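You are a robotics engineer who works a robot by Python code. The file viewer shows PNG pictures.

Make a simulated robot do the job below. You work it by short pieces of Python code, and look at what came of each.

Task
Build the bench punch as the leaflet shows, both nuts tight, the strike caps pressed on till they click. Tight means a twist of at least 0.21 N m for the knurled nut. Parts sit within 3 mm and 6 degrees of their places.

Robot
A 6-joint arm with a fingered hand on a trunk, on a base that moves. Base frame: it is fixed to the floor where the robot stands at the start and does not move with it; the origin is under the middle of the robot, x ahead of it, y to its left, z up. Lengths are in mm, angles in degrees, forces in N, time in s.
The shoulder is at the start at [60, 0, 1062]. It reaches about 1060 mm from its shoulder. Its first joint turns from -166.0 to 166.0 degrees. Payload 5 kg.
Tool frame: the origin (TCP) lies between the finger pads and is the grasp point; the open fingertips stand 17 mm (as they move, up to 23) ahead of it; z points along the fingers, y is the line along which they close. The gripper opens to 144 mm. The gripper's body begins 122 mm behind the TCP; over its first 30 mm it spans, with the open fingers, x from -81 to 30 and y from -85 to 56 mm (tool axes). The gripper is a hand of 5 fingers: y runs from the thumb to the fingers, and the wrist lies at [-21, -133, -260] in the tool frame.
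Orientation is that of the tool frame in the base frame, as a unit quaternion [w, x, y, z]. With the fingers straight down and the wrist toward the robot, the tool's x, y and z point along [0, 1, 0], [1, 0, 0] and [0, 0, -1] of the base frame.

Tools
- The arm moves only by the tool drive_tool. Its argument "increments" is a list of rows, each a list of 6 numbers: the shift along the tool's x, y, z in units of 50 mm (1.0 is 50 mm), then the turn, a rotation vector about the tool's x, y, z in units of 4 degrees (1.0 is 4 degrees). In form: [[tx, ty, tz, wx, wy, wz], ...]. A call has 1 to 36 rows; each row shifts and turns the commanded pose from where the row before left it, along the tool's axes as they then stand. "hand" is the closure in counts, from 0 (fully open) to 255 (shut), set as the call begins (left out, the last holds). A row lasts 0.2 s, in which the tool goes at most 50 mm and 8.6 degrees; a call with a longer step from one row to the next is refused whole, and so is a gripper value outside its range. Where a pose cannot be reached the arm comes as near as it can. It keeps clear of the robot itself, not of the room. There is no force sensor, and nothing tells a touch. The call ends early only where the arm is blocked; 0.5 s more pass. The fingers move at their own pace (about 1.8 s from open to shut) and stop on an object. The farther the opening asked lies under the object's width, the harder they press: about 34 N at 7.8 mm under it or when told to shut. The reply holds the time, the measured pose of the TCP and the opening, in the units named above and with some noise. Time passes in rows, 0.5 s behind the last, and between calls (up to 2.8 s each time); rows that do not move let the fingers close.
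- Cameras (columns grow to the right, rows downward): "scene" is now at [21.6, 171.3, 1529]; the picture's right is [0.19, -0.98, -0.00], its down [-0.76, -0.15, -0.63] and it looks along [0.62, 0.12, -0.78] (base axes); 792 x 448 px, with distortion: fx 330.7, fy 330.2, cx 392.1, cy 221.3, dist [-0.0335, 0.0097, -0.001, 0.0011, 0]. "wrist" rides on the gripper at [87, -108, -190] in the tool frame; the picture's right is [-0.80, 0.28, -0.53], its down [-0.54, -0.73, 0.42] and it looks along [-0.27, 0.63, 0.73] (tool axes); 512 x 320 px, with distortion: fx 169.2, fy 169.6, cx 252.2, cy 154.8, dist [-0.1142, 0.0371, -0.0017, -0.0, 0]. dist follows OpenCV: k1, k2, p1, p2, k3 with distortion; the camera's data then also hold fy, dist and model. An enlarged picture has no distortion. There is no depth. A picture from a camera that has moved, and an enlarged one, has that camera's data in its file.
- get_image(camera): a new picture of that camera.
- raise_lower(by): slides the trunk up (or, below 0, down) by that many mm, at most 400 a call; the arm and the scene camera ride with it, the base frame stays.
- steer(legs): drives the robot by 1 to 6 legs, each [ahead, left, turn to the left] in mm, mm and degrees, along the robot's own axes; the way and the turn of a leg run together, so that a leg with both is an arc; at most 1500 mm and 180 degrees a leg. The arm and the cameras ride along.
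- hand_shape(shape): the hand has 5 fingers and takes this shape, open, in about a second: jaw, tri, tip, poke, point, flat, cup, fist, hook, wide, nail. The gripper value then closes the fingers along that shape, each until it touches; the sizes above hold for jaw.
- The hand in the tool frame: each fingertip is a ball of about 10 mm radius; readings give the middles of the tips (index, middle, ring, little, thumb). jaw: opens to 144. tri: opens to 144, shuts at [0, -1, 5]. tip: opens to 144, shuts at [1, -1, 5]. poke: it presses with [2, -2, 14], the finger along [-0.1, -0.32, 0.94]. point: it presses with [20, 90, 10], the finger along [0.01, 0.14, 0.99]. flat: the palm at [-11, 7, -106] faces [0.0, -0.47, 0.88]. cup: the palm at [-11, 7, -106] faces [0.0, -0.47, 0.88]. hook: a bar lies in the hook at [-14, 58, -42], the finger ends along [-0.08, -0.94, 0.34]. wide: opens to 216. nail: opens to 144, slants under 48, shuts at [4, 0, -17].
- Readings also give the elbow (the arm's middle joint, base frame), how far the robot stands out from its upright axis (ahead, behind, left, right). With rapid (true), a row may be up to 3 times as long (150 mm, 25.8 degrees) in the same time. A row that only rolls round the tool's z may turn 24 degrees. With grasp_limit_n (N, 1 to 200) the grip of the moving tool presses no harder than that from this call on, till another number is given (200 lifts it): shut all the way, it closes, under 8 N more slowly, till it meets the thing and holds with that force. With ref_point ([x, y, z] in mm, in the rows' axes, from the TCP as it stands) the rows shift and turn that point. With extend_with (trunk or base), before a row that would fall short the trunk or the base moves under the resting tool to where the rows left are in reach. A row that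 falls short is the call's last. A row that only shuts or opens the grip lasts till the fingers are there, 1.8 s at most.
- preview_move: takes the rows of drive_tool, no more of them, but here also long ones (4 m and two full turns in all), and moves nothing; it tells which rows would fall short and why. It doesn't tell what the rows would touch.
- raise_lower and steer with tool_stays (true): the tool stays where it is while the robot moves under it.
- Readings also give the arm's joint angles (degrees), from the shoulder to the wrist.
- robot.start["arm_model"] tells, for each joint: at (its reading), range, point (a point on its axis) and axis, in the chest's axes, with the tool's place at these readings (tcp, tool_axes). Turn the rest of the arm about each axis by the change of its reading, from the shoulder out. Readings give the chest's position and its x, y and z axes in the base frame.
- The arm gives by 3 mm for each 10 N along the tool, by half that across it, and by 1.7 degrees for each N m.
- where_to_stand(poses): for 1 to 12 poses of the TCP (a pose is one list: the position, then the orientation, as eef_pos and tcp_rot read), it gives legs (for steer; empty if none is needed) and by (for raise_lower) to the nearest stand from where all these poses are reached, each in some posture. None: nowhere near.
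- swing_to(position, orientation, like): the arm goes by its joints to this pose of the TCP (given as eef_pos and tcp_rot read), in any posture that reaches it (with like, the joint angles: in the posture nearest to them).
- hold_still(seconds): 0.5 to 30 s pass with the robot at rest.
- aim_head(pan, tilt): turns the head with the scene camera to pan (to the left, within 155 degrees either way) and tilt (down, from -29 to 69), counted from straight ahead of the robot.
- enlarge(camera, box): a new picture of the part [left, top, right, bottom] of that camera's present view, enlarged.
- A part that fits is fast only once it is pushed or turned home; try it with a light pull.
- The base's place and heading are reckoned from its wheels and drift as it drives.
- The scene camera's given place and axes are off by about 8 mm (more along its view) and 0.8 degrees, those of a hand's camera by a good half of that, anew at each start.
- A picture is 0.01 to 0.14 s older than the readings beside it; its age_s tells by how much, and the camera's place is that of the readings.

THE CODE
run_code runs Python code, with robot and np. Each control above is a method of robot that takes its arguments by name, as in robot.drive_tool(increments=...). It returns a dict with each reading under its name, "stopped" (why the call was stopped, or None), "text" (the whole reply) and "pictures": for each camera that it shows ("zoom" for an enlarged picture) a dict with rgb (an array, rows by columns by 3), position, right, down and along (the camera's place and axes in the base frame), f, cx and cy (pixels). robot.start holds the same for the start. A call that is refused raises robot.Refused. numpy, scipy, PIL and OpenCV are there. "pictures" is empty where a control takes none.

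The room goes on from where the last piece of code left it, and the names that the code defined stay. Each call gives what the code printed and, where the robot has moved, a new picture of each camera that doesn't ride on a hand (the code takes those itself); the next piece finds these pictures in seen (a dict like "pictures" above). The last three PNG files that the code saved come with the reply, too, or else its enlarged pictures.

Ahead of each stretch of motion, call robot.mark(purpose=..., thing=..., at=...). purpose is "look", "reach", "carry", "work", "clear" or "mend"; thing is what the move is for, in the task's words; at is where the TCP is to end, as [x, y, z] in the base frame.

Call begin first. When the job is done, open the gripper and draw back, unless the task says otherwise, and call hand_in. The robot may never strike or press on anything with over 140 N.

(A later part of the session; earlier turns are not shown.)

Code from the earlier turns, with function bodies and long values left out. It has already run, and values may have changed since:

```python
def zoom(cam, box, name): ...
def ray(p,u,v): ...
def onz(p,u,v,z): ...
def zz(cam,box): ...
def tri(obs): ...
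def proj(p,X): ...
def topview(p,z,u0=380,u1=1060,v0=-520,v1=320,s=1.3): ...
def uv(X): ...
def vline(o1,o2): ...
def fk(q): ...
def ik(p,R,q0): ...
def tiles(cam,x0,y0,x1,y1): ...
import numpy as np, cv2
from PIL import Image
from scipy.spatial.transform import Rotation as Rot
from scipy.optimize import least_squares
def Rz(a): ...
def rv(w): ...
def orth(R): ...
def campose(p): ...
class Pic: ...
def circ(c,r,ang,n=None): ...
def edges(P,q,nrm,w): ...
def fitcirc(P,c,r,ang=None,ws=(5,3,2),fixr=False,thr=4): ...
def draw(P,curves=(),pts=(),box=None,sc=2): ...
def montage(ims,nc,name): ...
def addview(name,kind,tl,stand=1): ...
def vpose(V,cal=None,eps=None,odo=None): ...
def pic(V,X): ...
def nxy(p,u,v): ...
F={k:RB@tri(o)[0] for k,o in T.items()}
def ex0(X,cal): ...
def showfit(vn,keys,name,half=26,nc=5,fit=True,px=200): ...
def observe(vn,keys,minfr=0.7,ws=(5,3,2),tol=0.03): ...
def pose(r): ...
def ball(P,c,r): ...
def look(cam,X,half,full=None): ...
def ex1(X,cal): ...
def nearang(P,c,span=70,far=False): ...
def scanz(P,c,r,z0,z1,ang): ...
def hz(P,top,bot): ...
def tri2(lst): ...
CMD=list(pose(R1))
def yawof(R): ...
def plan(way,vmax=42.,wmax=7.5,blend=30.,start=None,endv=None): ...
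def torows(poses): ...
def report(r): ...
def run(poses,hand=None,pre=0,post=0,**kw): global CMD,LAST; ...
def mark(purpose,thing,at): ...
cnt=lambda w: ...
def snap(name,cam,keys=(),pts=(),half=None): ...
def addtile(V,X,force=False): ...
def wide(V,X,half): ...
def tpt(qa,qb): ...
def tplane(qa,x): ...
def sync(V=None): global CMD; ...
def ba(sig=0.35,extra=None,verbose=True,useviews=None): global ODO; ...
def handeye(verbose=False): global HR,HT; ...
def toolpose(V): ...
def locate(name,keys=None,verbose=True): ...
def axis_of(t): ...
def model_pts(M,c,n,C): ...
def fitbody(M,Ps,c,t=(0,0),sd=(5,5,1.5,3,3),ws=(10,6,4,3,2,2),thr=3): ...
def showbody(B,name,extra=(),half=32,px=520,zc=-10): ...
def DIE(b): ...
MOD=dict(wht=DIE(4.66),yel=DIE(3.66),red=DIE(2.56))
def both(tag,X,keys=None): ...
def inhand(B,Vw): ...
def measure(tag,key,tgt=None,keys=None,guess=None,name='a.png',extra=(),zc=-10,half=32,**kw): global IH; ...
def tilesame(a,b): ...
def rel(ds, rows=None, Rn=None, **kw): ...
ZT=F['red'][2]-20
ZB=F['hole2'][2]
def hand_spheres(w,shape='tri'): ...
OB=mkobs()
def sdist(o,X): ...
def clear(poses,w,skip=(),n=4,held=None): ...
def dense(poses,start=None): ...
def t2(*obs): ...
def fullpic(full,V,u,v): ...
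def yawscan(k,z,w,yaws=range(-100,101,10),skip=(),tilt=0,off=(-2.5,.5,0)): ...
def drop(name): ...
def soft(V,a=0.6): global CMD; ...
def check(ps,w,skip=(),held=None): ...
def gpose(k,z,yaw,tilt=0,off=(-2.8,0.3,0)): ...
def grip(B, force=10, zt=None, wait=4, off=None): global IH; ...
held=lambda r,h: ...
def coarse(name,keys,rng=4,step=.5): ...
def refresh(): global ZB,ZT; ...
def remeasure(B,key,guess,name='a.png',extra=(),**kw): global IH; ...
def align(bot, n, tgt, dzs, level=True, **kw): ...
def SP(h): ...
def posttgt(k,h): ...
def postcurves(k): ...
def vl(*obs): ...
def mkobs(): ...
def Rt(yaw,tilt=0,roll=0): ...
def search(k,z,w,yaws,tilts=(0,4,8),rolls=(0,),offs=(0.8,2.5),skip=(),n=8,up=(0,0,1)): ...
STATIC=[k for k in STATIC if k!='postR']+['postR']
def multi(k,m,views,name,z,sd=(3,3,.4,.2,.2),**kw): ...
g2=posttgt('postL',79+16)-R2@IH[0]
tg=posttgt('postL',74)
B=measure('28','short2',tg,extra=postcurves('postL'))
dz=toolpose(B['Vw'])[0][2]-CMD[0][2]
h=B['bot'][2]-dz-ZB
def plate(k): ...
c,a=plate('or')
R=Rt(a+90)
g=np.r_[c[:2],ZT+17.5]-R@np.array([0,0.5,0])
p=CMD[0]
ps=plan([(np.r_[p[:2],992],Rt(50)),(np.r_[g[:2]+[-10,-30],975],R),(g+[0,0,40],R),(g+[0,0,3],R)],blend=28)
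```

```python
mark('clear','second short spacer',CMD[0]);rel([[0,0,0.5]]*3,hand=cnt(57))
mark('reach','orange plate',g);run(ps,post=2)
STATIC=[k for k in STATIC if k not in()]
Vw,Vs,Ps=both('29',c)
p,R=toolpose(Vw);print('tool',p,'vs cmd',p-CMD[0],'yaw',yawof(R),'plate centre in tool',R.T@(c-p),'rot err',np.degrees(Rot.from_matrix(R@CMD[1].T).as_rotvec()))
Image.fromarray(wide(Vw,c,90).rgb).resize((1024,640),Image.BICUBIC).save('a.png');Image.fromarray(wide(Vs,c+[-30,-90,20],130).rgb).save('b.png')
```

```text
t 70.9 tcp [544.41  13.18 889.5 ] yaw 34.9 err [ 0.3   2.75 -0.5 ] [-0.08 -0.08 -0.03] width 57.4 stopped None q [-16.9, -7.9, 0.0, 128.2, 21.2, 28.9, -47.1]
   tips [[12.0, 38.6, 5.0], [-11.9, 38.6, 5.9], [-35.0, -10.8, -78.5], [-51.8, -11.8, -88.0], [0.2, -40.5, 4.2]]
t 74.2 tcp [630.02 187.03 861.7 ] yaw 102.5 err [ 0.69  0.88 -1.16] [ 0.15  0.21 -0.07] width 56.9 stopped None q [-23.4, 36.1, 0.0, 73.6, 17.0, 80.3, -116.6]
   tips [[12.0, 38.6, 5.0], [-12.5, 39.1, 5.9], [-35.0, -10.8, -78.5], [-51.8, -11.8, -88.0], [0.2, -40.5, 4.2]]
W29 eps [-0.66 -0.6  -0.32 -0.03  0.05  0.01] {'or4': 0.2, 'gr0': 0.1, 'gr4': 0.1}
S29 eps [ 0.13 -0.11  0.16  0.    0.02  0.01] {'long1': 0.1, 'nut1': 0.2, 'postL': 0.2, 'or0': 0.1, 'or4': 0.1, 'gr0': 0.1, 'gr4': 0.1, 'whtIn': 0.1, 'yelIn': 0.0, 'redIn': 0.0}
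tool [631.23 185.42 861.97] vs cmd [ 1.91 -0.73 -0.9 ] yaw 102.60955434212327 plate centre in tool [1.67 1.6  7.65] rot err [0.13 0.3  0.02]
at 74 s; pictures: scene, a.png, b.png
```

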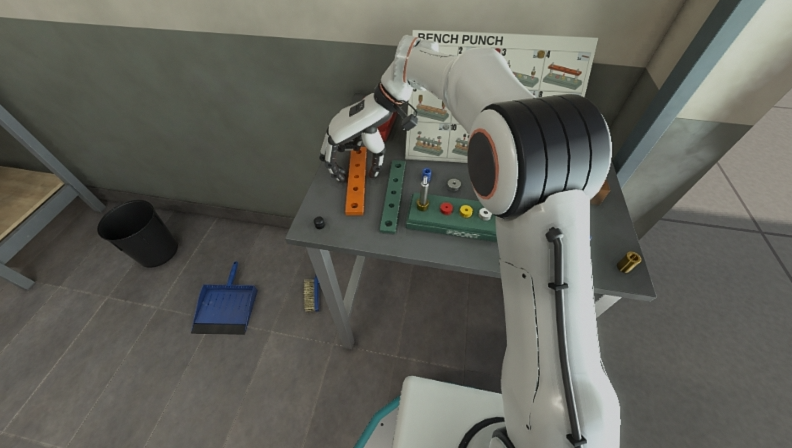

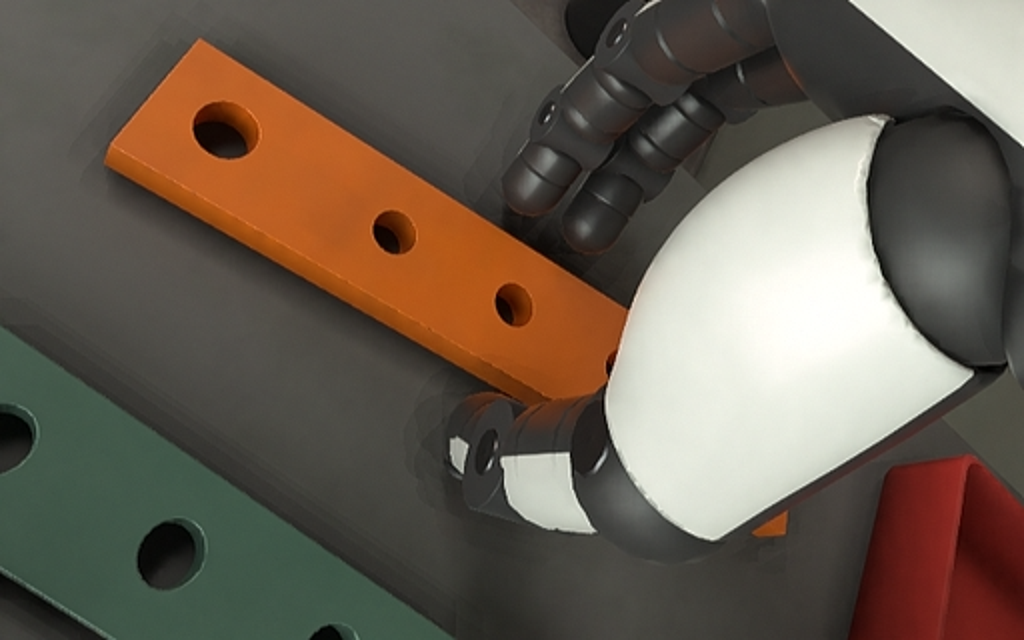

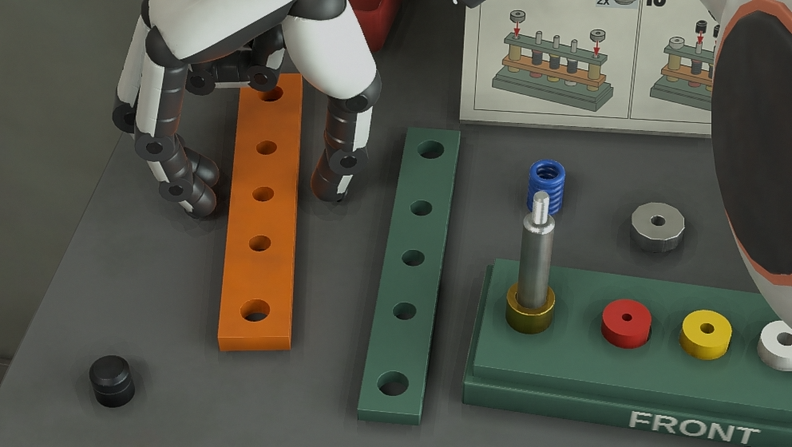

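```python
def plate_pts(M,c,R,C):
    # plate frame: x along the plate, z up, origin in the middle of the top face
    L,W,H=115,M['w'],M['h'];X=[];Tn=[]
    a=np.radians(np.arange(0,360,8.))[:,None];ex,ey,ez=np.eye(3)
    for x,r in zip((-95,-42,0,42,95),(M['rb'],M['rs'],M['rs'],M['rs'],M['rb'])):
        X.append(x*ex+r*(np.cos(a)*ex+np.sin(a)*ey));Tn.append(-np.sin(a)*ex+np.cos(a)*ey)
    Cl=R.T@(C-c);xs=np.arange(-L+2,L-1,2.)[:,None];ys=np.arange(-W+2,W-1,1.5)[:,None]
    for s in (1,-1):
        for z in (0,-H):
            if z==0 or s*Cl[1]>W: X.append(xs*ex+s*W*ey+z*ez);Tn.append(np.tile(ex,(len(xs),1)))
            if z==0 or s*Cl[0]>L: X.append(ys*ey+s*L*ex+z*ez);Tn.append(np.tile(ey,(len(ys),1)))
    return c+np.vstack(X)@R.T,np.vstack(Tn)@R.T
def fitplate(M,Ps,c,R,sd=(4,4,2,2,2,2),ws=(12,8,5,3,2,2),thr=3):
    x=np.r_[c,0,0,0].astype(float);x0=x.copy();sd=np.array(sd,float);PR=lambda x:(x[:3],rv(x[3:])@R)
    for w in ws:
        D=[]
        for P in Ps:
            Cc=P.C.copy();X,Tn=plate_pts(M,*PR(x),Cc);Xl=(X-x[:3])@PR(x)[1];q=P.proj(X);tg=P.proj(X+.1*Tn)-q;tg/=np.linalg.norm(tg,axis=1)[:,None]
            nr=np.stack([tg[:,1],-tg[:,0]],1);k=P.f/np.linalg.norm(x[:3]-P.C)/4.3
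            E,g=edges(P,q,nr,max(2,round(w*k*4)/4));ok=g>thr;D.append((P,E[ok],nr[ok],Xl[ok]))
        def f(x,raw=False):
            c_,R_=PR(x);rs=[((P.proj(c_+Xl@R_.T)-E)*nr).sum(1) for P,E,nr,Xl in D]
            if raw: return rs
            e=np.concatenate(rs)/max(.35,w/6);return np.r_[0.5*np.sign(e)*np.sqrt(np.log1p(e*e)),(x-x0)/sd]
        s=least_squares(f,x);x=s.x
    rs=f(x,True);c_,R_=PR(x)
    return dict(c=c_,R=R_,inl=[(len(r),round(float((np.abs(r)<.7).mean()),2)) for r in rs if len(r)],sd=np.sqrt(np.diag(np.linalg.inv(s.jac.T@s.jac))),M=M,Ps=Ps)
MOD['or']=dict(w=20,h=12,rb=8.35,rs=6.48);MOD['gr']=dict(w=17,h=10,rb=8.43,rs=6.57)
def measure_plate(tag,key,guess=None,keys=None,extra=(),**kw):
    global IP
    keys=STATIC if keys is None else keys
    c,Rp=(CMD[0]+CMD[1]@IP[0],CMD[1]@IP[1]) if guess is None else guess
    Vs_=[];Ps=[]
    for nm,cam in (('W','wrist'),('S','scene')):
        V=snap(nm+tag,cam)
        for x in (-90,-35,35,90): addtile(V,c+Rp[:,0]*x+[0,0,-4],True)
        n=len(V['tiles'])
        for k in keys: addtile(V,F[k])
        locate(nm+tag,keys);Vs_.append(V);Ps+=[Pic(t,*vpose(V)) for t in V['tiles'][:n]]
    p,R=toolpose(Vs_[0])
    if guess is None: c,Rp=p+R@IP[0],R@IP[1]
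    B=fitplate(MOD[key],Ps,c,Rp,**kw);B.update(Vw=Vs_[0],Vs=Vs_[1]);IP=(R.T@(B['c']-p),R.T@B['R'])
    n=B['R'][:,2];ax=B['R'][:,0]
    print('tool',p,'vs cmd',p-CMD[0],'| plate',B['c'],'dir %.2f'%np.degrees(np.arctan2(ax[1],ax[0])),'tilt',np.degrees(n[:2]),'inl',B['inl'],'sd',B['sd'],'| in hand',IP[0])
    for V,nm in ((Vs_[0],'a.png'),(Vs_[1],'b.png')):
        P=wide(V,B['c']+(Rp[:,0]*40*np.sign((V['pose'][0]-c)@Rp[:,0]) if V['kind']=='wrist' else 0),85)
        Image.fromarray(draw(P,[plate_pts(MOD[key],B['c'],B['R'],P.C)[0][::2]]+list(extra),sc=2 if V['kind']=='wrist' else 1.4)).save(nm)
    return B
soft(Vw,0.8);p,R=CMD
g=np.r_[c[:2],ZT+16.7]-R@np.array([-0.3,1.2,0])*[1,1,0]
STATIC=[k for k in STATIC if k not in ('or0','or4')]+['gr1','gr2','gr3']
for k,x in (('gr1',42),('gr2',0),('gr3',-42)): F[k]=(F['gr0']+F['gr4'])/2+(F['gr0']-F['gr4'])/190*x
mark('reach','orange plate',g);run([(g,R)]*5,hand=255,grasp_limit_n=20)
IP=(R.T@(c-g),R.T@Rz(a))
mark('carry','orange plate',g+[0,0,15]);rel([[0,0,3],[0,0,9],[0,0,15]],post=2)
B=measure_plate('30','or')
```

```text
t 75.7 tcp [628.04 186.74 859.1 ] yaw 102.5 err [-1.15  1.35  0.04] [ 0.03 -0.14 -0.09] width 35.7 stopped None q [-23.5, 35.9, 0.0, 74.4, 17.5, 79.6, -116.7]
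   tips [[12.0, 28.5, 5.7], [-12.1, 28.1, 6.5], [-35.1, -9.6, -82.1], [-50.8, -10.8, -90.5], [0.0, -28.0, 4.5]]
t 77.0 tcp [628.99 187.25 874.9 ] yaw 102.5 err [-0.19  1.85  0.84] [ 0.03 -0.14 -0.09] width 26.9 stopped None q [-23.5, 35.2, 0.0, 73.3, 16.4, 81.3, -116.0]
   tips [[11.9, 21.6, 4.7], [-12.6, 22.0, 5.3], [-35.5, -6.8, -91.9], [-53.0, -7.3, -99.7], [0.4, -20.9, 3.5]]
W30 eps [-0.87  0.3  -0.82  0.01 -0.01  0.  ] {'gr0': 0.2, 'gr4': 0.4, 'gr1': 0.1, 'gr2': 0.5, 'gr3': 0.8}
S30 eps [ 0.12 -0.05  0.02  0.    0.01  0.01] {'long1': 0.1, 'nut1': 0.1, 'postL': 0.2, 'gr0': 0.1, 'gr4': 0.2, 'whtIn': 0.1, 'yelIn': 0.0, 'redIn': 0.0, 'gr1': 0.2, 'gr2': 0.2, 'gr3': 0.1}
tool [629.18 185.84 873.27] vs cmd [-0.    0.44 -0.79] | plate [629.49 184.93 866.75] dir 11.33 tilt [  1.1  -10.22] inl [(41, 0.29), (63, 0.43), (93, 0.45), (92, 0.36), (146, 0.5), (270, 0.51), (263, 0.53), (240, 0.52)] sd [0.04 0.04 0.05 0.22 0.05 0.02] | in hand [-0.12 -0.96  6.52]
at 77 s; pictures: scene, a.png, b.png
```

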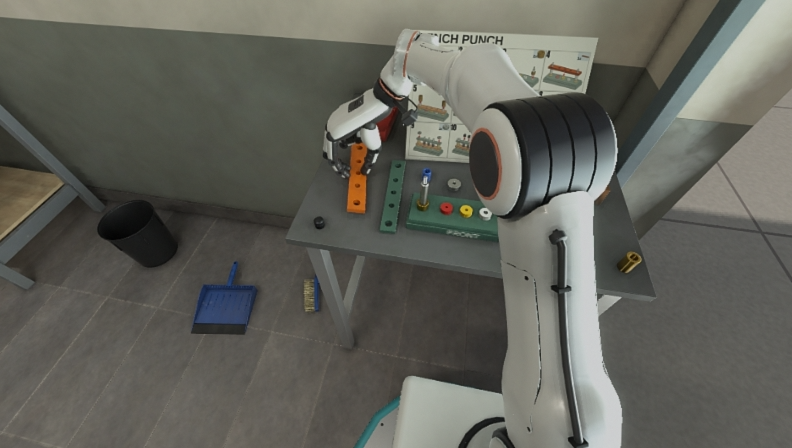

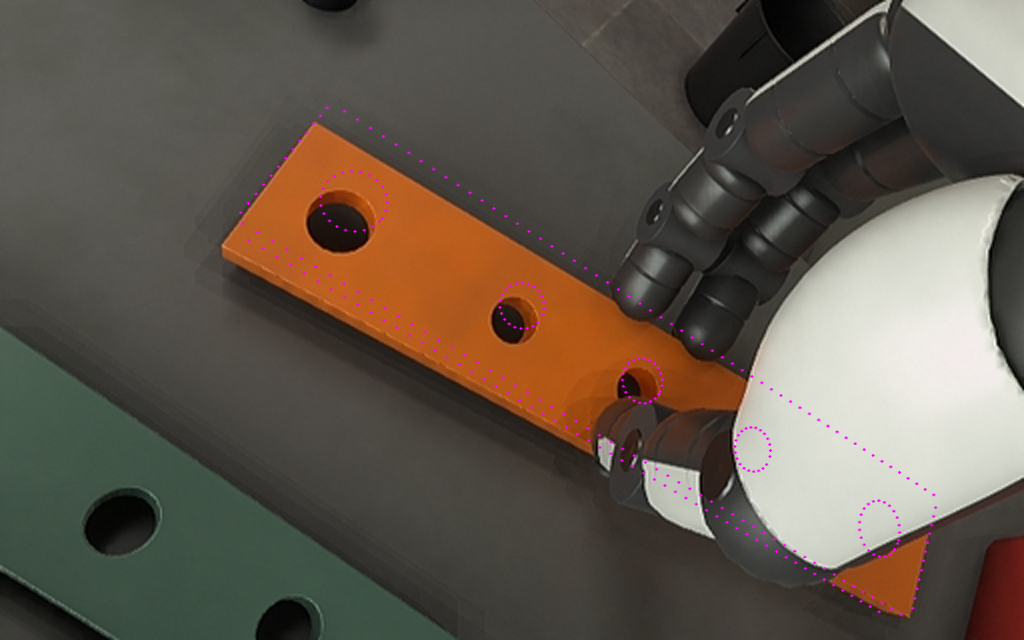

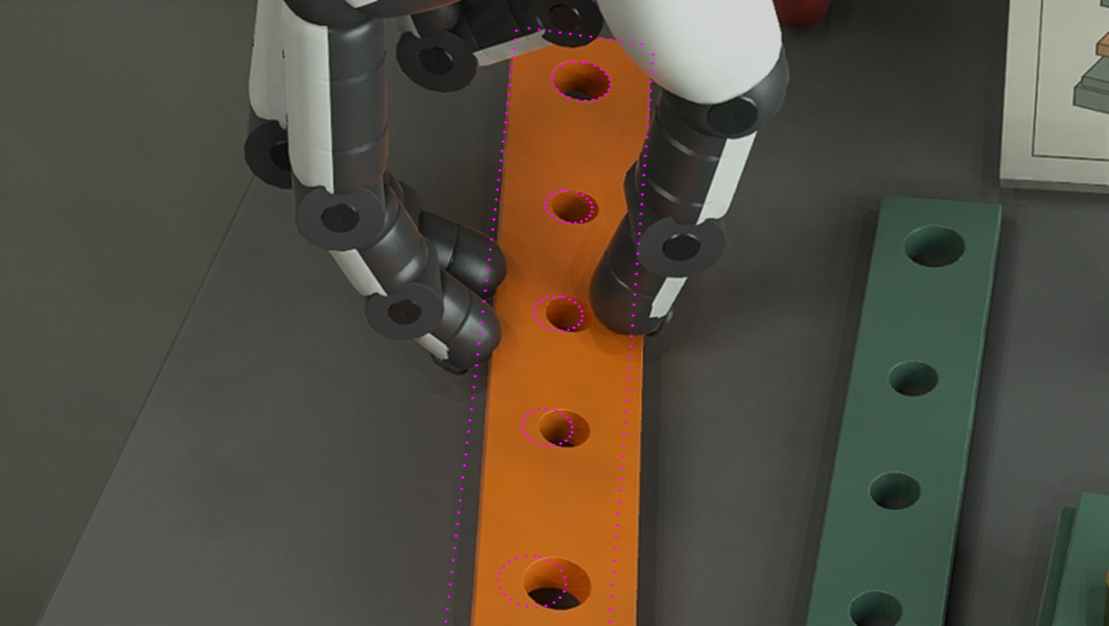

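```python
Ps=B['Ps'];res=[]
for roll in (10,18,25):
    for dz in (-6,-2):
        for da in (1.5,3.5):
            Rp=Rz(12.6+da)@Rot.from_euler('x',roll,degrees=True).as_matrix()
            Bx=fitplate(MOD['or'],[Ps[0],Ps[1],Ps[4],Ps[6]],np.array([629.5,183,867+dz]),Rp,sd=(5,5,5,8,8,5),ws=(20,12,8,4,2))
            res.append((sum(a*b for a,b in Bx['inl']),Bx))
Bx=max(res,key=lambda r:r[0])[1];print(Bx['c'],Rot.from_matrix(Bx['R']).as_euler('ZYX',degrees=True),Bx['inl'])
Vs=B['Vs'];Vw=B['Vw']
P=wide(Vs,Bx['c'],40);Image.fromarray(draw(P,[plate_pts(MOD['or'],Bx['c'],Bx['R'],P.C)[0][::2]],sc=1.4)).save('a.png')
P=wide(Vs,Bx['c']-Bx['R'][:,0]*100,40);Image.fromarray(draw(P,[plate_pts(MOD['or'],Bx['c'],Bx['R'],P.C)[0][::2]],sc=1.4)).save('b.png')
P=wide(Vw,Bx['c'],42);Image.fromarray(draw(P,[plate_pts(MOD['or'],Bx['c'],Bx['R'],P.C)[0][::2]],sc=2)).save('c.png')
```

```text
[630.62 182.1  865.69] [13.21 -1.46 12.05] [(195, 0.73), (241, 0.63), (394, 0.73), (485, 0.71)]
at 77 s; pictures: a.png, b.png, c.png
```

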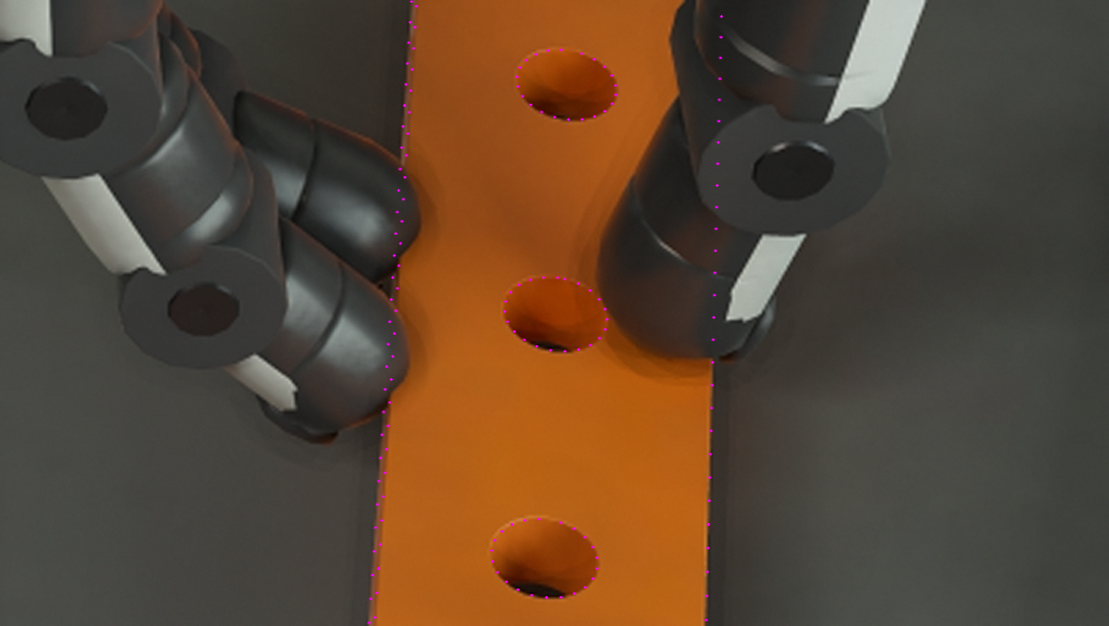

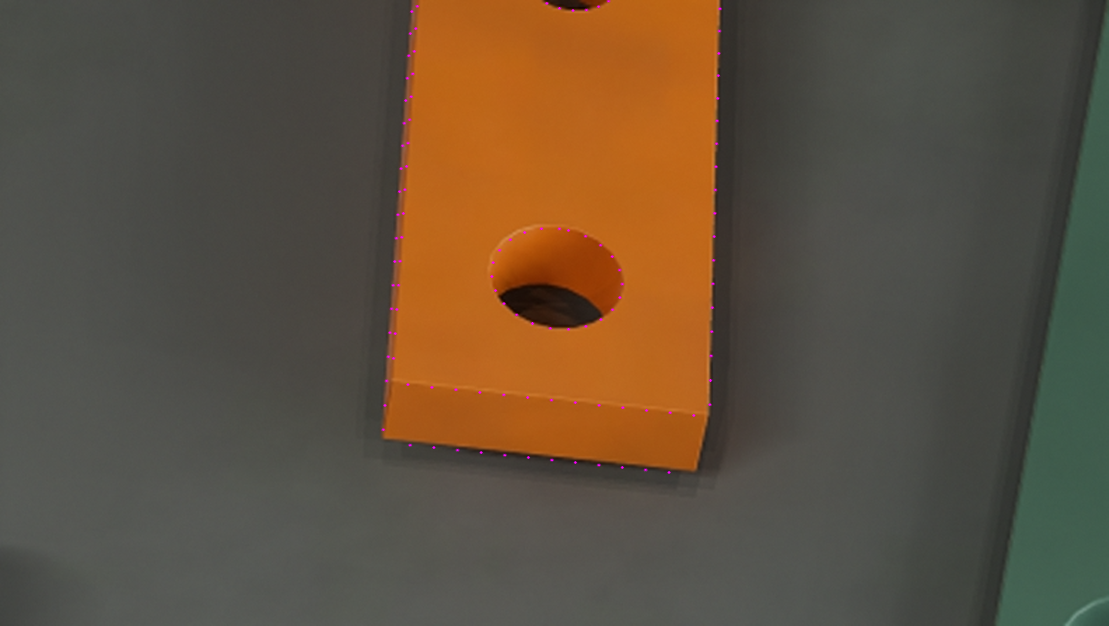

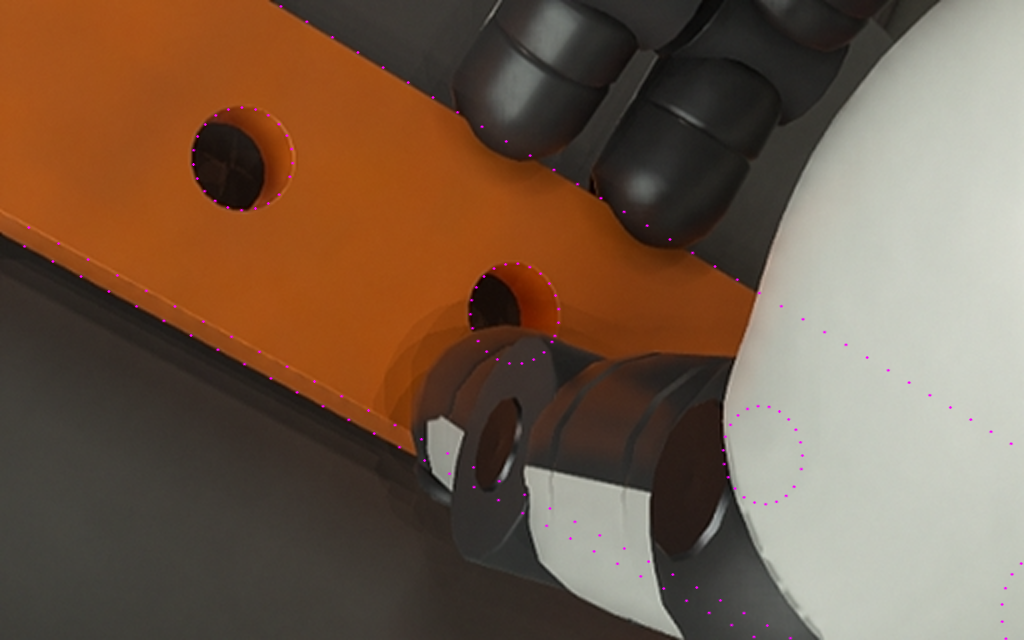

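```python
drop('W29');drop('W30');drop('S29');drop('S30')
p,R=CMD;ax=Bx['R'][:,0];piv=Bx['c']-Bx['R'][:,1]*20-Bx['R'][:,2]*12
Q=rv(-ax*6)
mark('mend','orange plate',p+[0,0,-9])
run([(piv+[0,0,-3.5]+rv(-ax*3)@(p-piv),rv(-ax*3)@R),(piv+[0,0,-7]+Q@(p-piv),Q@R)],post=1)
p2=CMD[0]
rel([[0,0,0]]*3,hand=cnt(58))
run(plan([(np.r_[p[:2],ZT+42],R)],vmax=20))
LAST=robot.hand_shape(shape='nail');report(LAST)
```

```text
t 78.5 tcp [627.44 188.78 864.2 ] yaw 102.3 err [-1.24  1.01 -0.58] [-0.15 -0.36 -0.08] width 23.7 stopped None q [-26.2, 35.9, 0.0, 71.8, 10.0, 79.8, -110.3]
   tips [[11.9, 21.6, 4.7], [-11.2, 21.4, 5.4], [-34.9, -6.2, -93.3], [-53.0, -7.3, -99.7], [-0.6, -21.1, 4.1]]
t 80.5 tcp [627.61 188.46 864.  ] yaw 102.3 err [-1.08  0.69 -0.78] [-0.15 -0.36 -0.08] width 57.1 stopped None q [-26.2, 35.9, 0.0, 71.8, 10.0, 79.8, -110.4]
   tips [[11.9, 38.7, 4.8], [-11.5, 38.8, 6.0], [-35.0, -10.1, -78.7], [-51.9, -12.0, -87.6], [0.0, -41.0, 4.6]]
t 81.2 tcp [628.8 186.9 883.3] yaw 102.4 err [-0.38  1.5  -1.06] [ 0.21 -0.51 -0.2 ] width 57.4 stopped None q [-23.5, 34.4, 0.0, 73.3, 16.0, 81.7, -115.8]
   tips [[11.9, 38.7, 4.8], [-11.5, 38.8, 6.0], [-35.0, -10.1, -78.7], [-51.9, -12.0, -87.6], [0.0, -41.0, 4.6]]
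t 82.1 tcp [628.76 187.03 883.4 ] yaw 102.4 err [-0.42  1.63 -0.96] [ 0.11 -0.38 -0.23] width 131.5 stopped None q [-23.5, 34.4, 0.0, 73.2, 15.9, 81.8, -115.7]
   tips [[0.1, 80.4, 3.6], [-13.3, -5.0, -61.7], [-35.0, -10.1, -78.7], [-51.9, -12.0, -87.6], [0.0, -81.7, 3.5]]
at 82 s; pictures: scene
```

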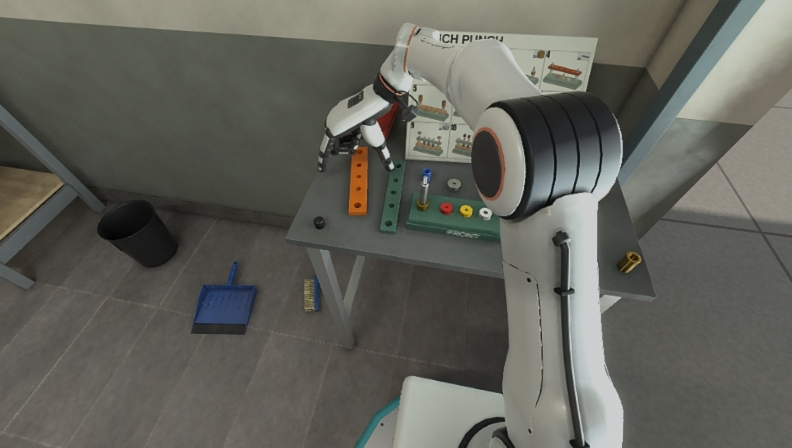

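```python
mark('reach','orange plate',CMD[0]+[0,0,-5])
rel([[0,-1.5,-2],[0,-3,-5]],hand=cnt(48),post=6)
B=measure_plate('31','or',guess=(np.array([630,182.5,ZT+12]),Rz(13)),sd=(5,5,.3,.3,.3,3),ws=(20,12,8,4,2,2))
p,R=toolpose(B['Vw']);tips=[p+R@np.array(t) for t in LAST['fingertips']]
Pa=wide(B['Vs'],p+[0,0,5],45);Image.fromarray(draw(Pa,[ball(Pa,t,10) for t in tips],sc=1.4)).save('b.png')
Pb=wide(B['Vw'],p+[0,0,5],45);Image.fromarray(draw(Pb,[ball(Pb,t,10) for t in tips],sc=2)).save('c.png')
```

```text
t 85.1 tcp [627.94 183.03 877.9 ] yaw 102.4 err [-1.24  0.64 -1.46] [ 0.11 -0.38 -0.19] width 48.2 stopped None q [-23.3, 34.4, 0.0, 73.9, 16.3, 81.2, -116.2]
   tips [[2.0, 33.5, -16.4], [-12.5, -3.8, -67.4], [-35.0, -10.1, -78.7], [-50.9, -12.5, -88.0], [1.4, -35.0, -15.8]]
W31 eps [ 0.43  0.03 -2.02 -0.01 -0.   -0.08] {'gr0': 0.1, 'gr4': 0.7, 'gr1': 0.5, 'gr2': 0.2, 'gr3': 0.4}
S31 eps [-0.07 -0.07  0.01  0.    0.    0.  ] {'long1': 0.1, 'nut1': 0.2, 'postL': 0.2, 'gr0': 0.2, 'gr4': 0.2, 'whtIn': 0.1, 'yelIn': 0.0, 'redIn': 0.0, 'gr1': 0.2, 'gr2': 0.1, 'gr3': 0.2}
tool [628.86 182.   878.53] vs cmd [-0.32 -0.4  -0.83] | plate [630.43 181.73 854.23] dir 13.83 tilt [ 0.11 -0.7 ] inl [(222, 0.79), (305, 0.8), (206, 0.52), (98, 0.49), (413, 0.78), (575, 0.75), (507, 0.75), (417, 0.72)] sd [0.02 0.01 0.03 0.07 0.03 0.01] | in hand [-1.35 -0.64 24.31]
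at 85 s; pictures: scene, a.png, b.png, c.png
```

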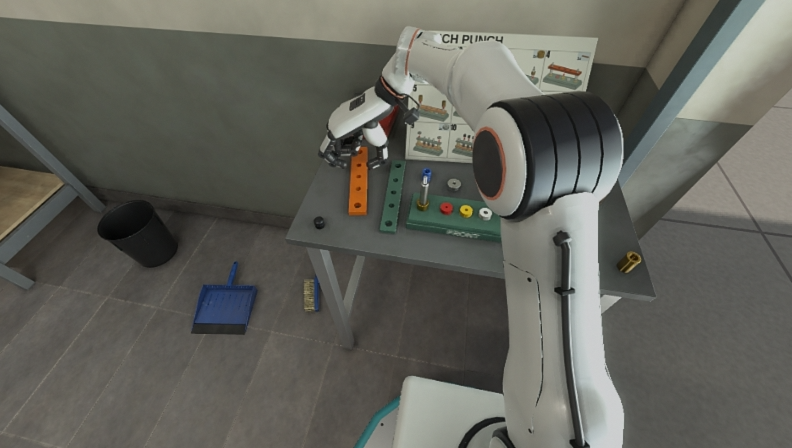

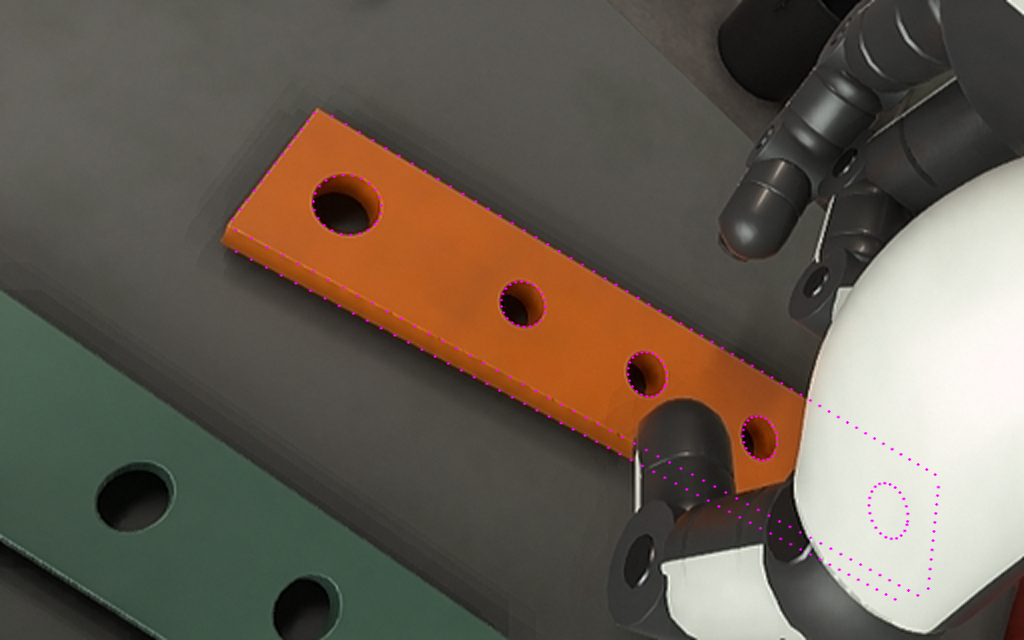

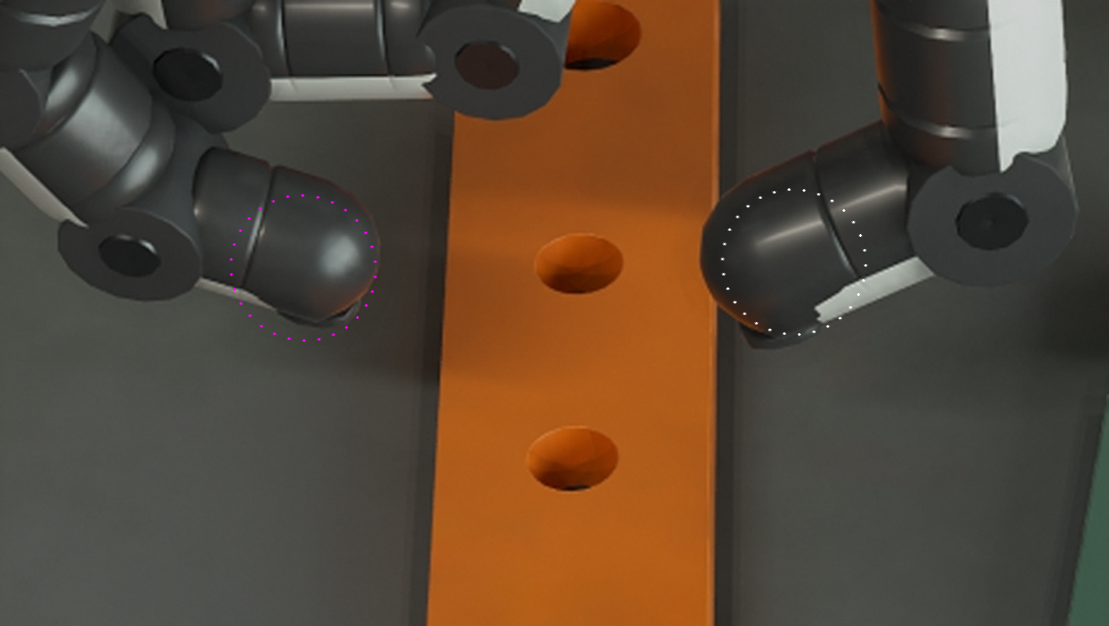

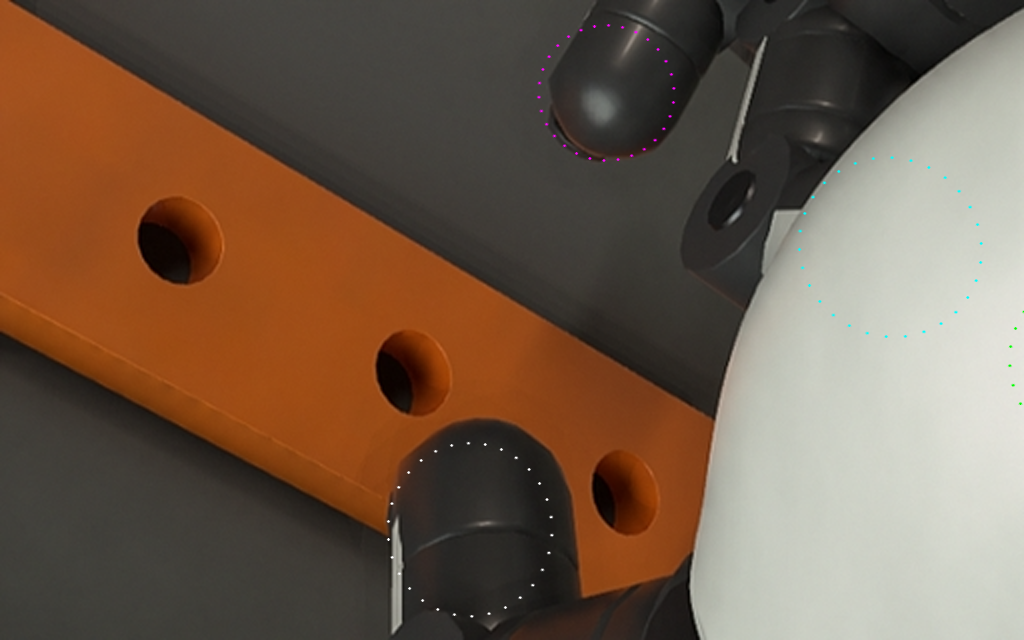

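```python
drop('W31');drop('S31');soft(B['Vw'],0.5)
c=B['c'].copy();a=13.83;R=Rt(a+90);g=np.r_[c[:2],ZT-5]-R@np.array([1.5,0.8,0])
mark('reach','orange plate',g)
run(plan([(g+[0,0,24],R),(g,R)],vmax=12,blend=5),post=2)
B=measure_plate('32','or',guess=(c,Rz(a)),sd=(5,5,.3,.3,.3,3),ws=(8,4,2,2))
p,R=toolpose(B['Vw']);tips=[p+R@np.array(t) for t in LAST['fingertips']]
Pa=wide(B['Vs'],p+[0,0,15],45);Image.fromarray(draw(Pa,[ball(Pa,t,10) for t in tips],sc=1.4)).save('b.png')
Pb=wide(B['Vw'],p+[0,0,15],45);Image.fromarray(draw(Pb,[ball(Pb,t,10) for t in tips],sc=2)).save('a.png')
```

```text
t 86.6 tcp [631.89 182.13 836.4 ] yaw 104.0 err [-0.18  0.81 -0.96] [-0.23  0.03  0.14] width 45.7 stopped None q [-23.1, 37.6, 0.0, 74.8, 18.0, 78.7, -119.0]
   tips [[2.0, 33.5, -16.4], [-12.5, -3.8, -67.4], [-35.1, -10.4, -78.6], [-52.7, -10.8, -87.7], [2.9, -34.7, -18.2]]
W32 eps [ 0.09 -0.6  -0.01 -0.01 -0.01 -0.03] {'gr4': 0.3, 'gr1': 0.3, 'gr2': 0.3, 'gr3': 0.5}
S32 eps [-0.16 -0.09  0.05  0.    0.    0.01] {'long1': 0.1, 'nut1': 0.2, 'postL': 0.2, 'gr0': 0.2, 'gr4': 0.2, 'yelIn': 0.0, 'redIn': 0.0, 'gr1': 0.3, 'gr2': 0.1, 'gr3': 0.1}
tool [631.69 181.12 836.82] vs cmd [-0.39 -0.2  -0.55] | plate [630.5  181.82 854.13] dir 13.85 tilt [ 0.12 -0.57] inl [(207, 0.58), (229, 0.62), (114, 0.73), (28, 0.71), (412, 0.81), (559, 0.72), (468, 0.68), (381, 0.66)] sd [0.02 0.01 0.03 0.06 0.03 0.01] | in hand [  1.01   0.95 -17.31]
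at 87 s; pictures: scene, b.png, a.png
```

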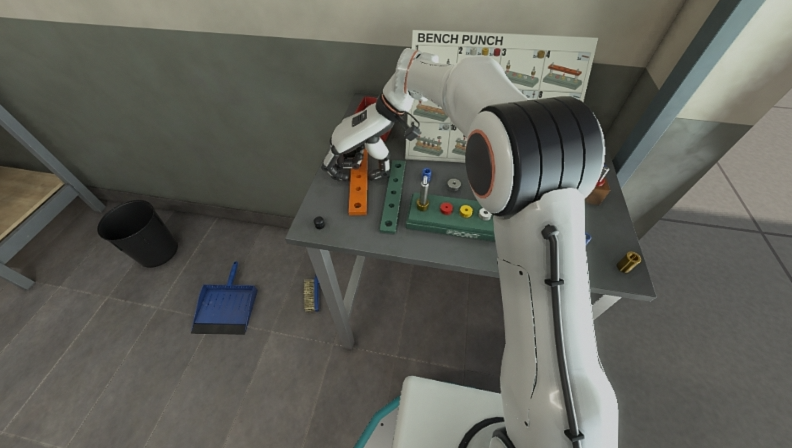

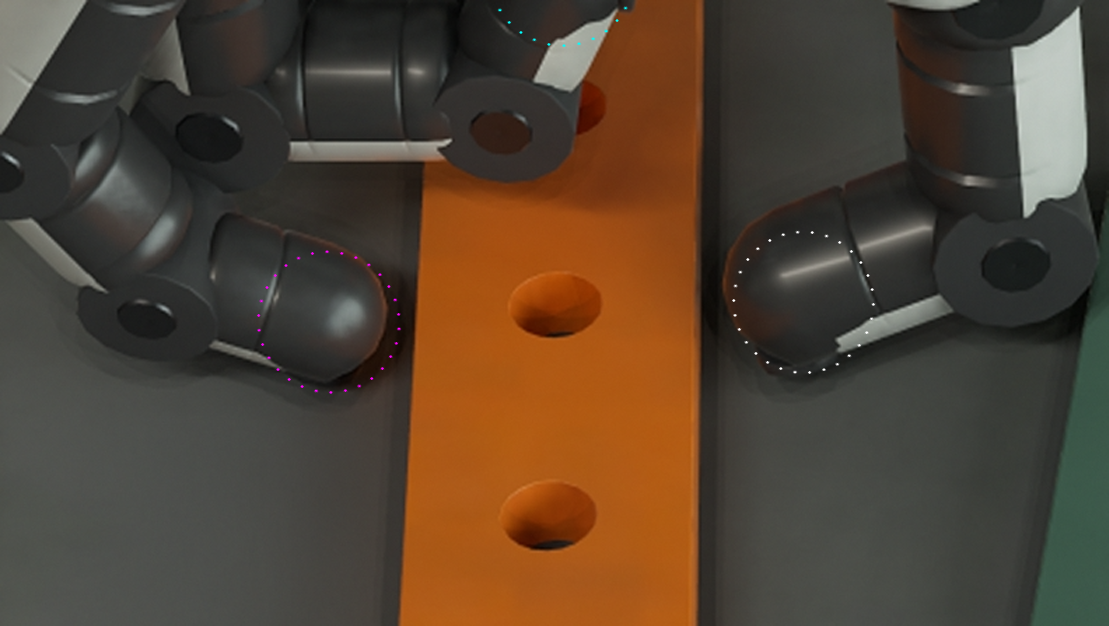

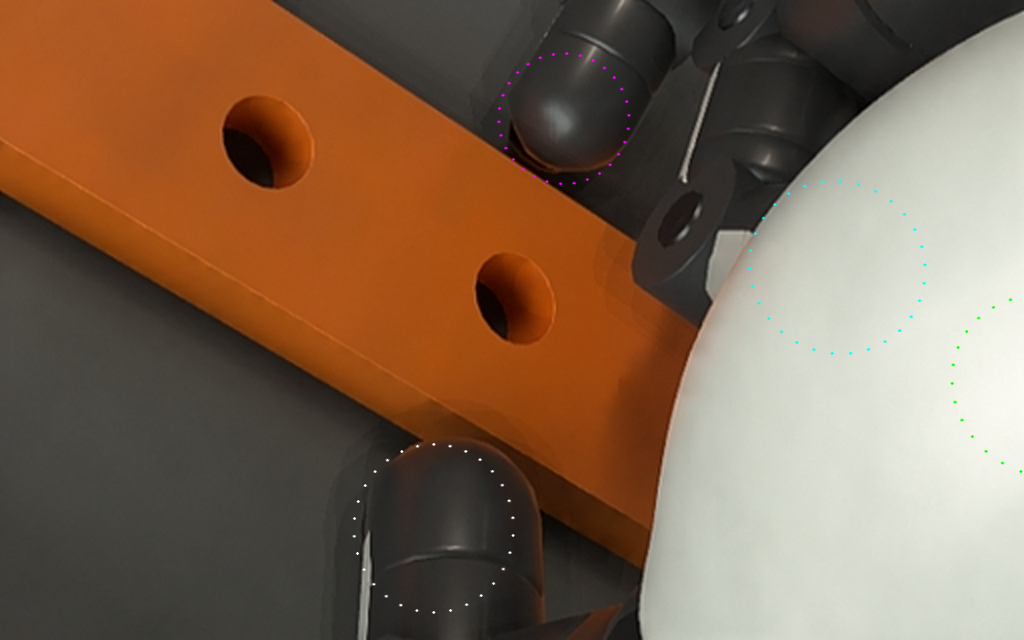

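```python
drop('W32');drop('S32')
mark('reach','orange plate',CMD[0]+[0,0,-1.5]);rel([[0,0,-1.5]]*9,hand=255,grasp_limit_n=6)
IP=(IP[0]+[0,0,-1.2],IP[1])
mark('carry','orange plate',CMD[0]+[0,0,17]);rel([[0,0,3],[0,0,10],[0,0,17]],post=3)
B=measure_plate('33','or',sd=(5,5,5,6,6,4),ws=(20,12,8,4,2,2))
```

```text
t 88.5 tcp [631.32 181.3  835.6 ] yaw 104.0 err [-0.75 -0.02 -0.26] [-0.13 -0.1   0.14] width 35.0 stopped None q [-23.1, 37.6, 0.0, 74.9, 18.1, 78.6, -119.1]
   tips [[3.3, 26.7, -16.3], [-12.3, -4.3, -81.9], [-35.3, -8.1, -91.4], [-51.9, -7.1, -98.2], [3.2, -28.8, -18.1]]
t 90.2 tcp [631.35 181.97 853.7 ] yaw 104.0 err [-0.73  0.65  0.84] [-0.01 -0.11  0.14] width 12.0 stopped None q [-23.1, 36.8, 0.0, 73.8, 16.9, 80.5, -118.5]
   tips [[5.2, 15.2, -14.4], [-12.1, -4.9, -68.3], [-35.2, -9.5, -78.0], [-52.2, -12.0, -88.4], [2.7, -18.5, -17.9]]
W33 eps [ 0.06 -0.28 -0.22 -0.01 -0.02  0.02] {'gr4': 0.2, 'gr1': 0.3, 'gr2': 0.2, 'gr3': 0.7}
S33 eps [-0.1  -0.03 -0.1  -0.01 -0.01  0.01] {'long1': 0.0, 'nut1': 0.2, 'postL': 0.0, 'gr0': 0.3, 'gr4': 0.1, 'whtIn': 0.1, 'yelIn': 0.0, 'redIn': 0.1, 'gr1': 0.2, 'gr2': 0.1, 'gr3': 0.1}
tool [631.95 180.87 852.73] vs cmd [-0.13 -0.45 -0.14] | plate [629.55 179.26 869.46] dir 15.39 tilt [-0.78 -2.68] inl [(65, 0.6), (71, 0.56), (44, 0.41), (12, 0.5), (301, 0.58), (422, 0.59), (357, 0.59), (283, 0.59)] sd [0.03 0.02 0.04 0.1  0.04 0.01] | in hand [  2.73  -1.01 -16.73]
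at 90 s; pictures: scene, a.png, b.png
```

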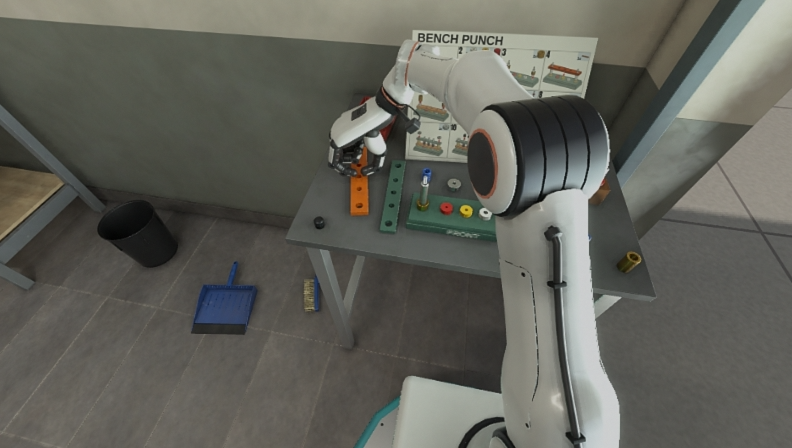

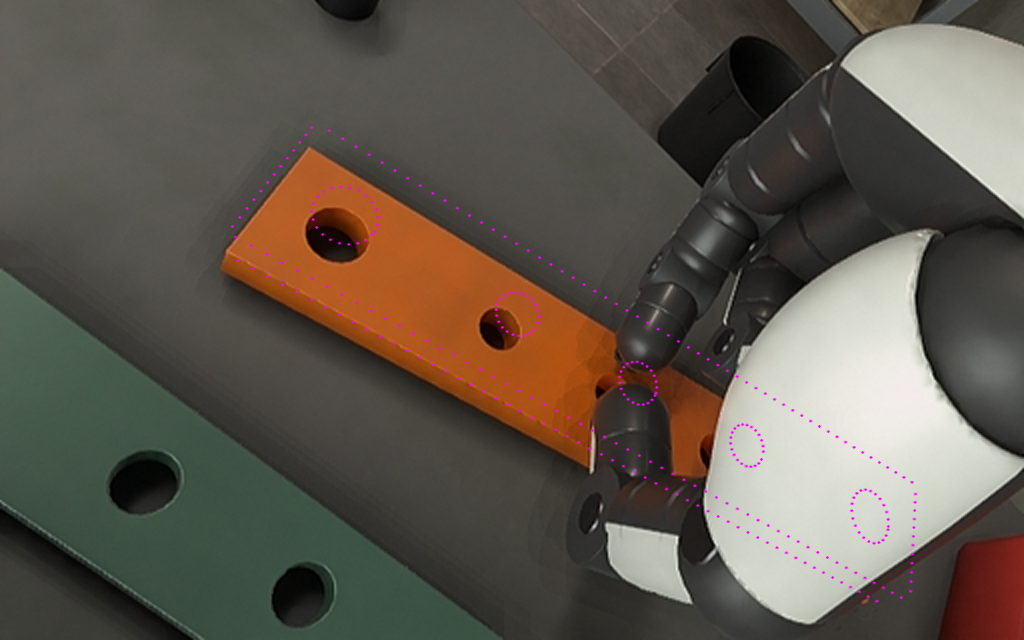

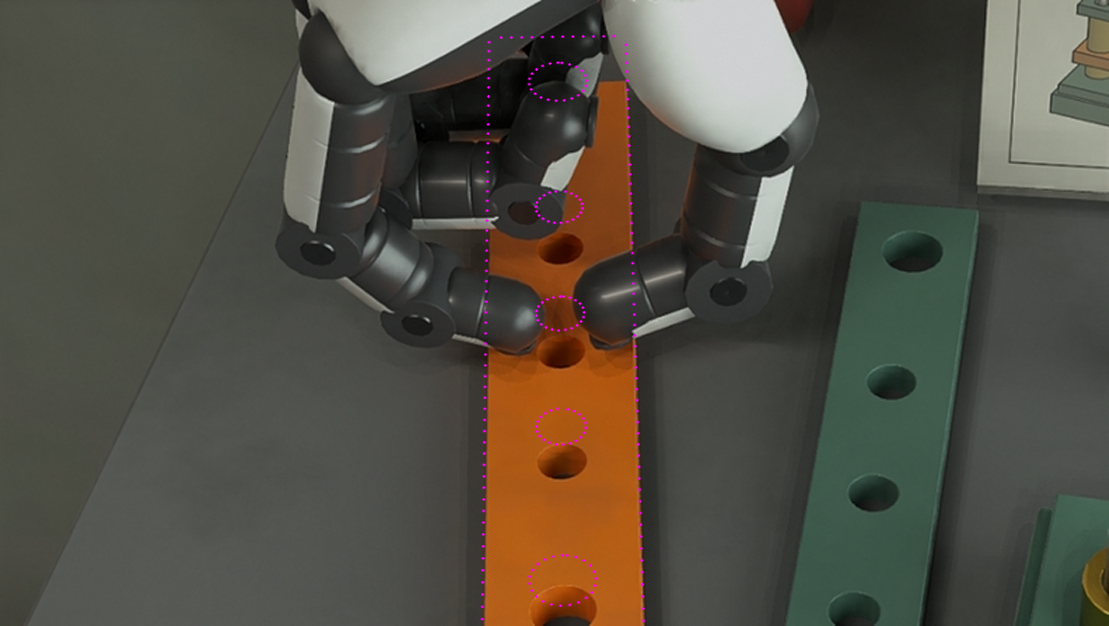

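```python
drop('W33');drop('S33')
Vw,Vs=B['Vw'],B['Vs']
Bx=fitplate(MOD['or'],B['Ps'],np.array([630,180,ZT+12]),Rz(15),sd=(5,5,.3,.3,.3,3),ws=(20,12,8,4,2,2));print(Bx['c'],Rot.from_matrix(Bx['R']).as_euler('ZYX',degrees=True),Bx['inl'])
p,R=toolpose(Vw);tips=[p+R@np.array(t) for t in LAST['fingertips']]
Pa=wide(Vs,p+[0,0,14],22);print(Pa.f);Image.fromarray(draw(Pa,[ball(Pa,t,10) for t in tips],sc=1.4)).save('b.png')
Pb=wide(Vw,p+[0,0,14],24);print(Pb.f);Image.fromarray(draw(Pb,[ball(Pb,t,10) for t in tips],sc=2)).save('a.png')
print(R.T@(Pa.C-p))
```

```text
[630.17 180.51 854.11] [15.45 -0.04  0.21] [(178, 0.8), (215, 0.67), (105, 0.5), (35, 0.29), (462, 0.74), (602, 0.67), (444, 0.63), (330, 0.57)]
4976.4
1470.2
[ 602.36  -61.84 -573.13]
at 90 s; pictures: b.png, a.png
```

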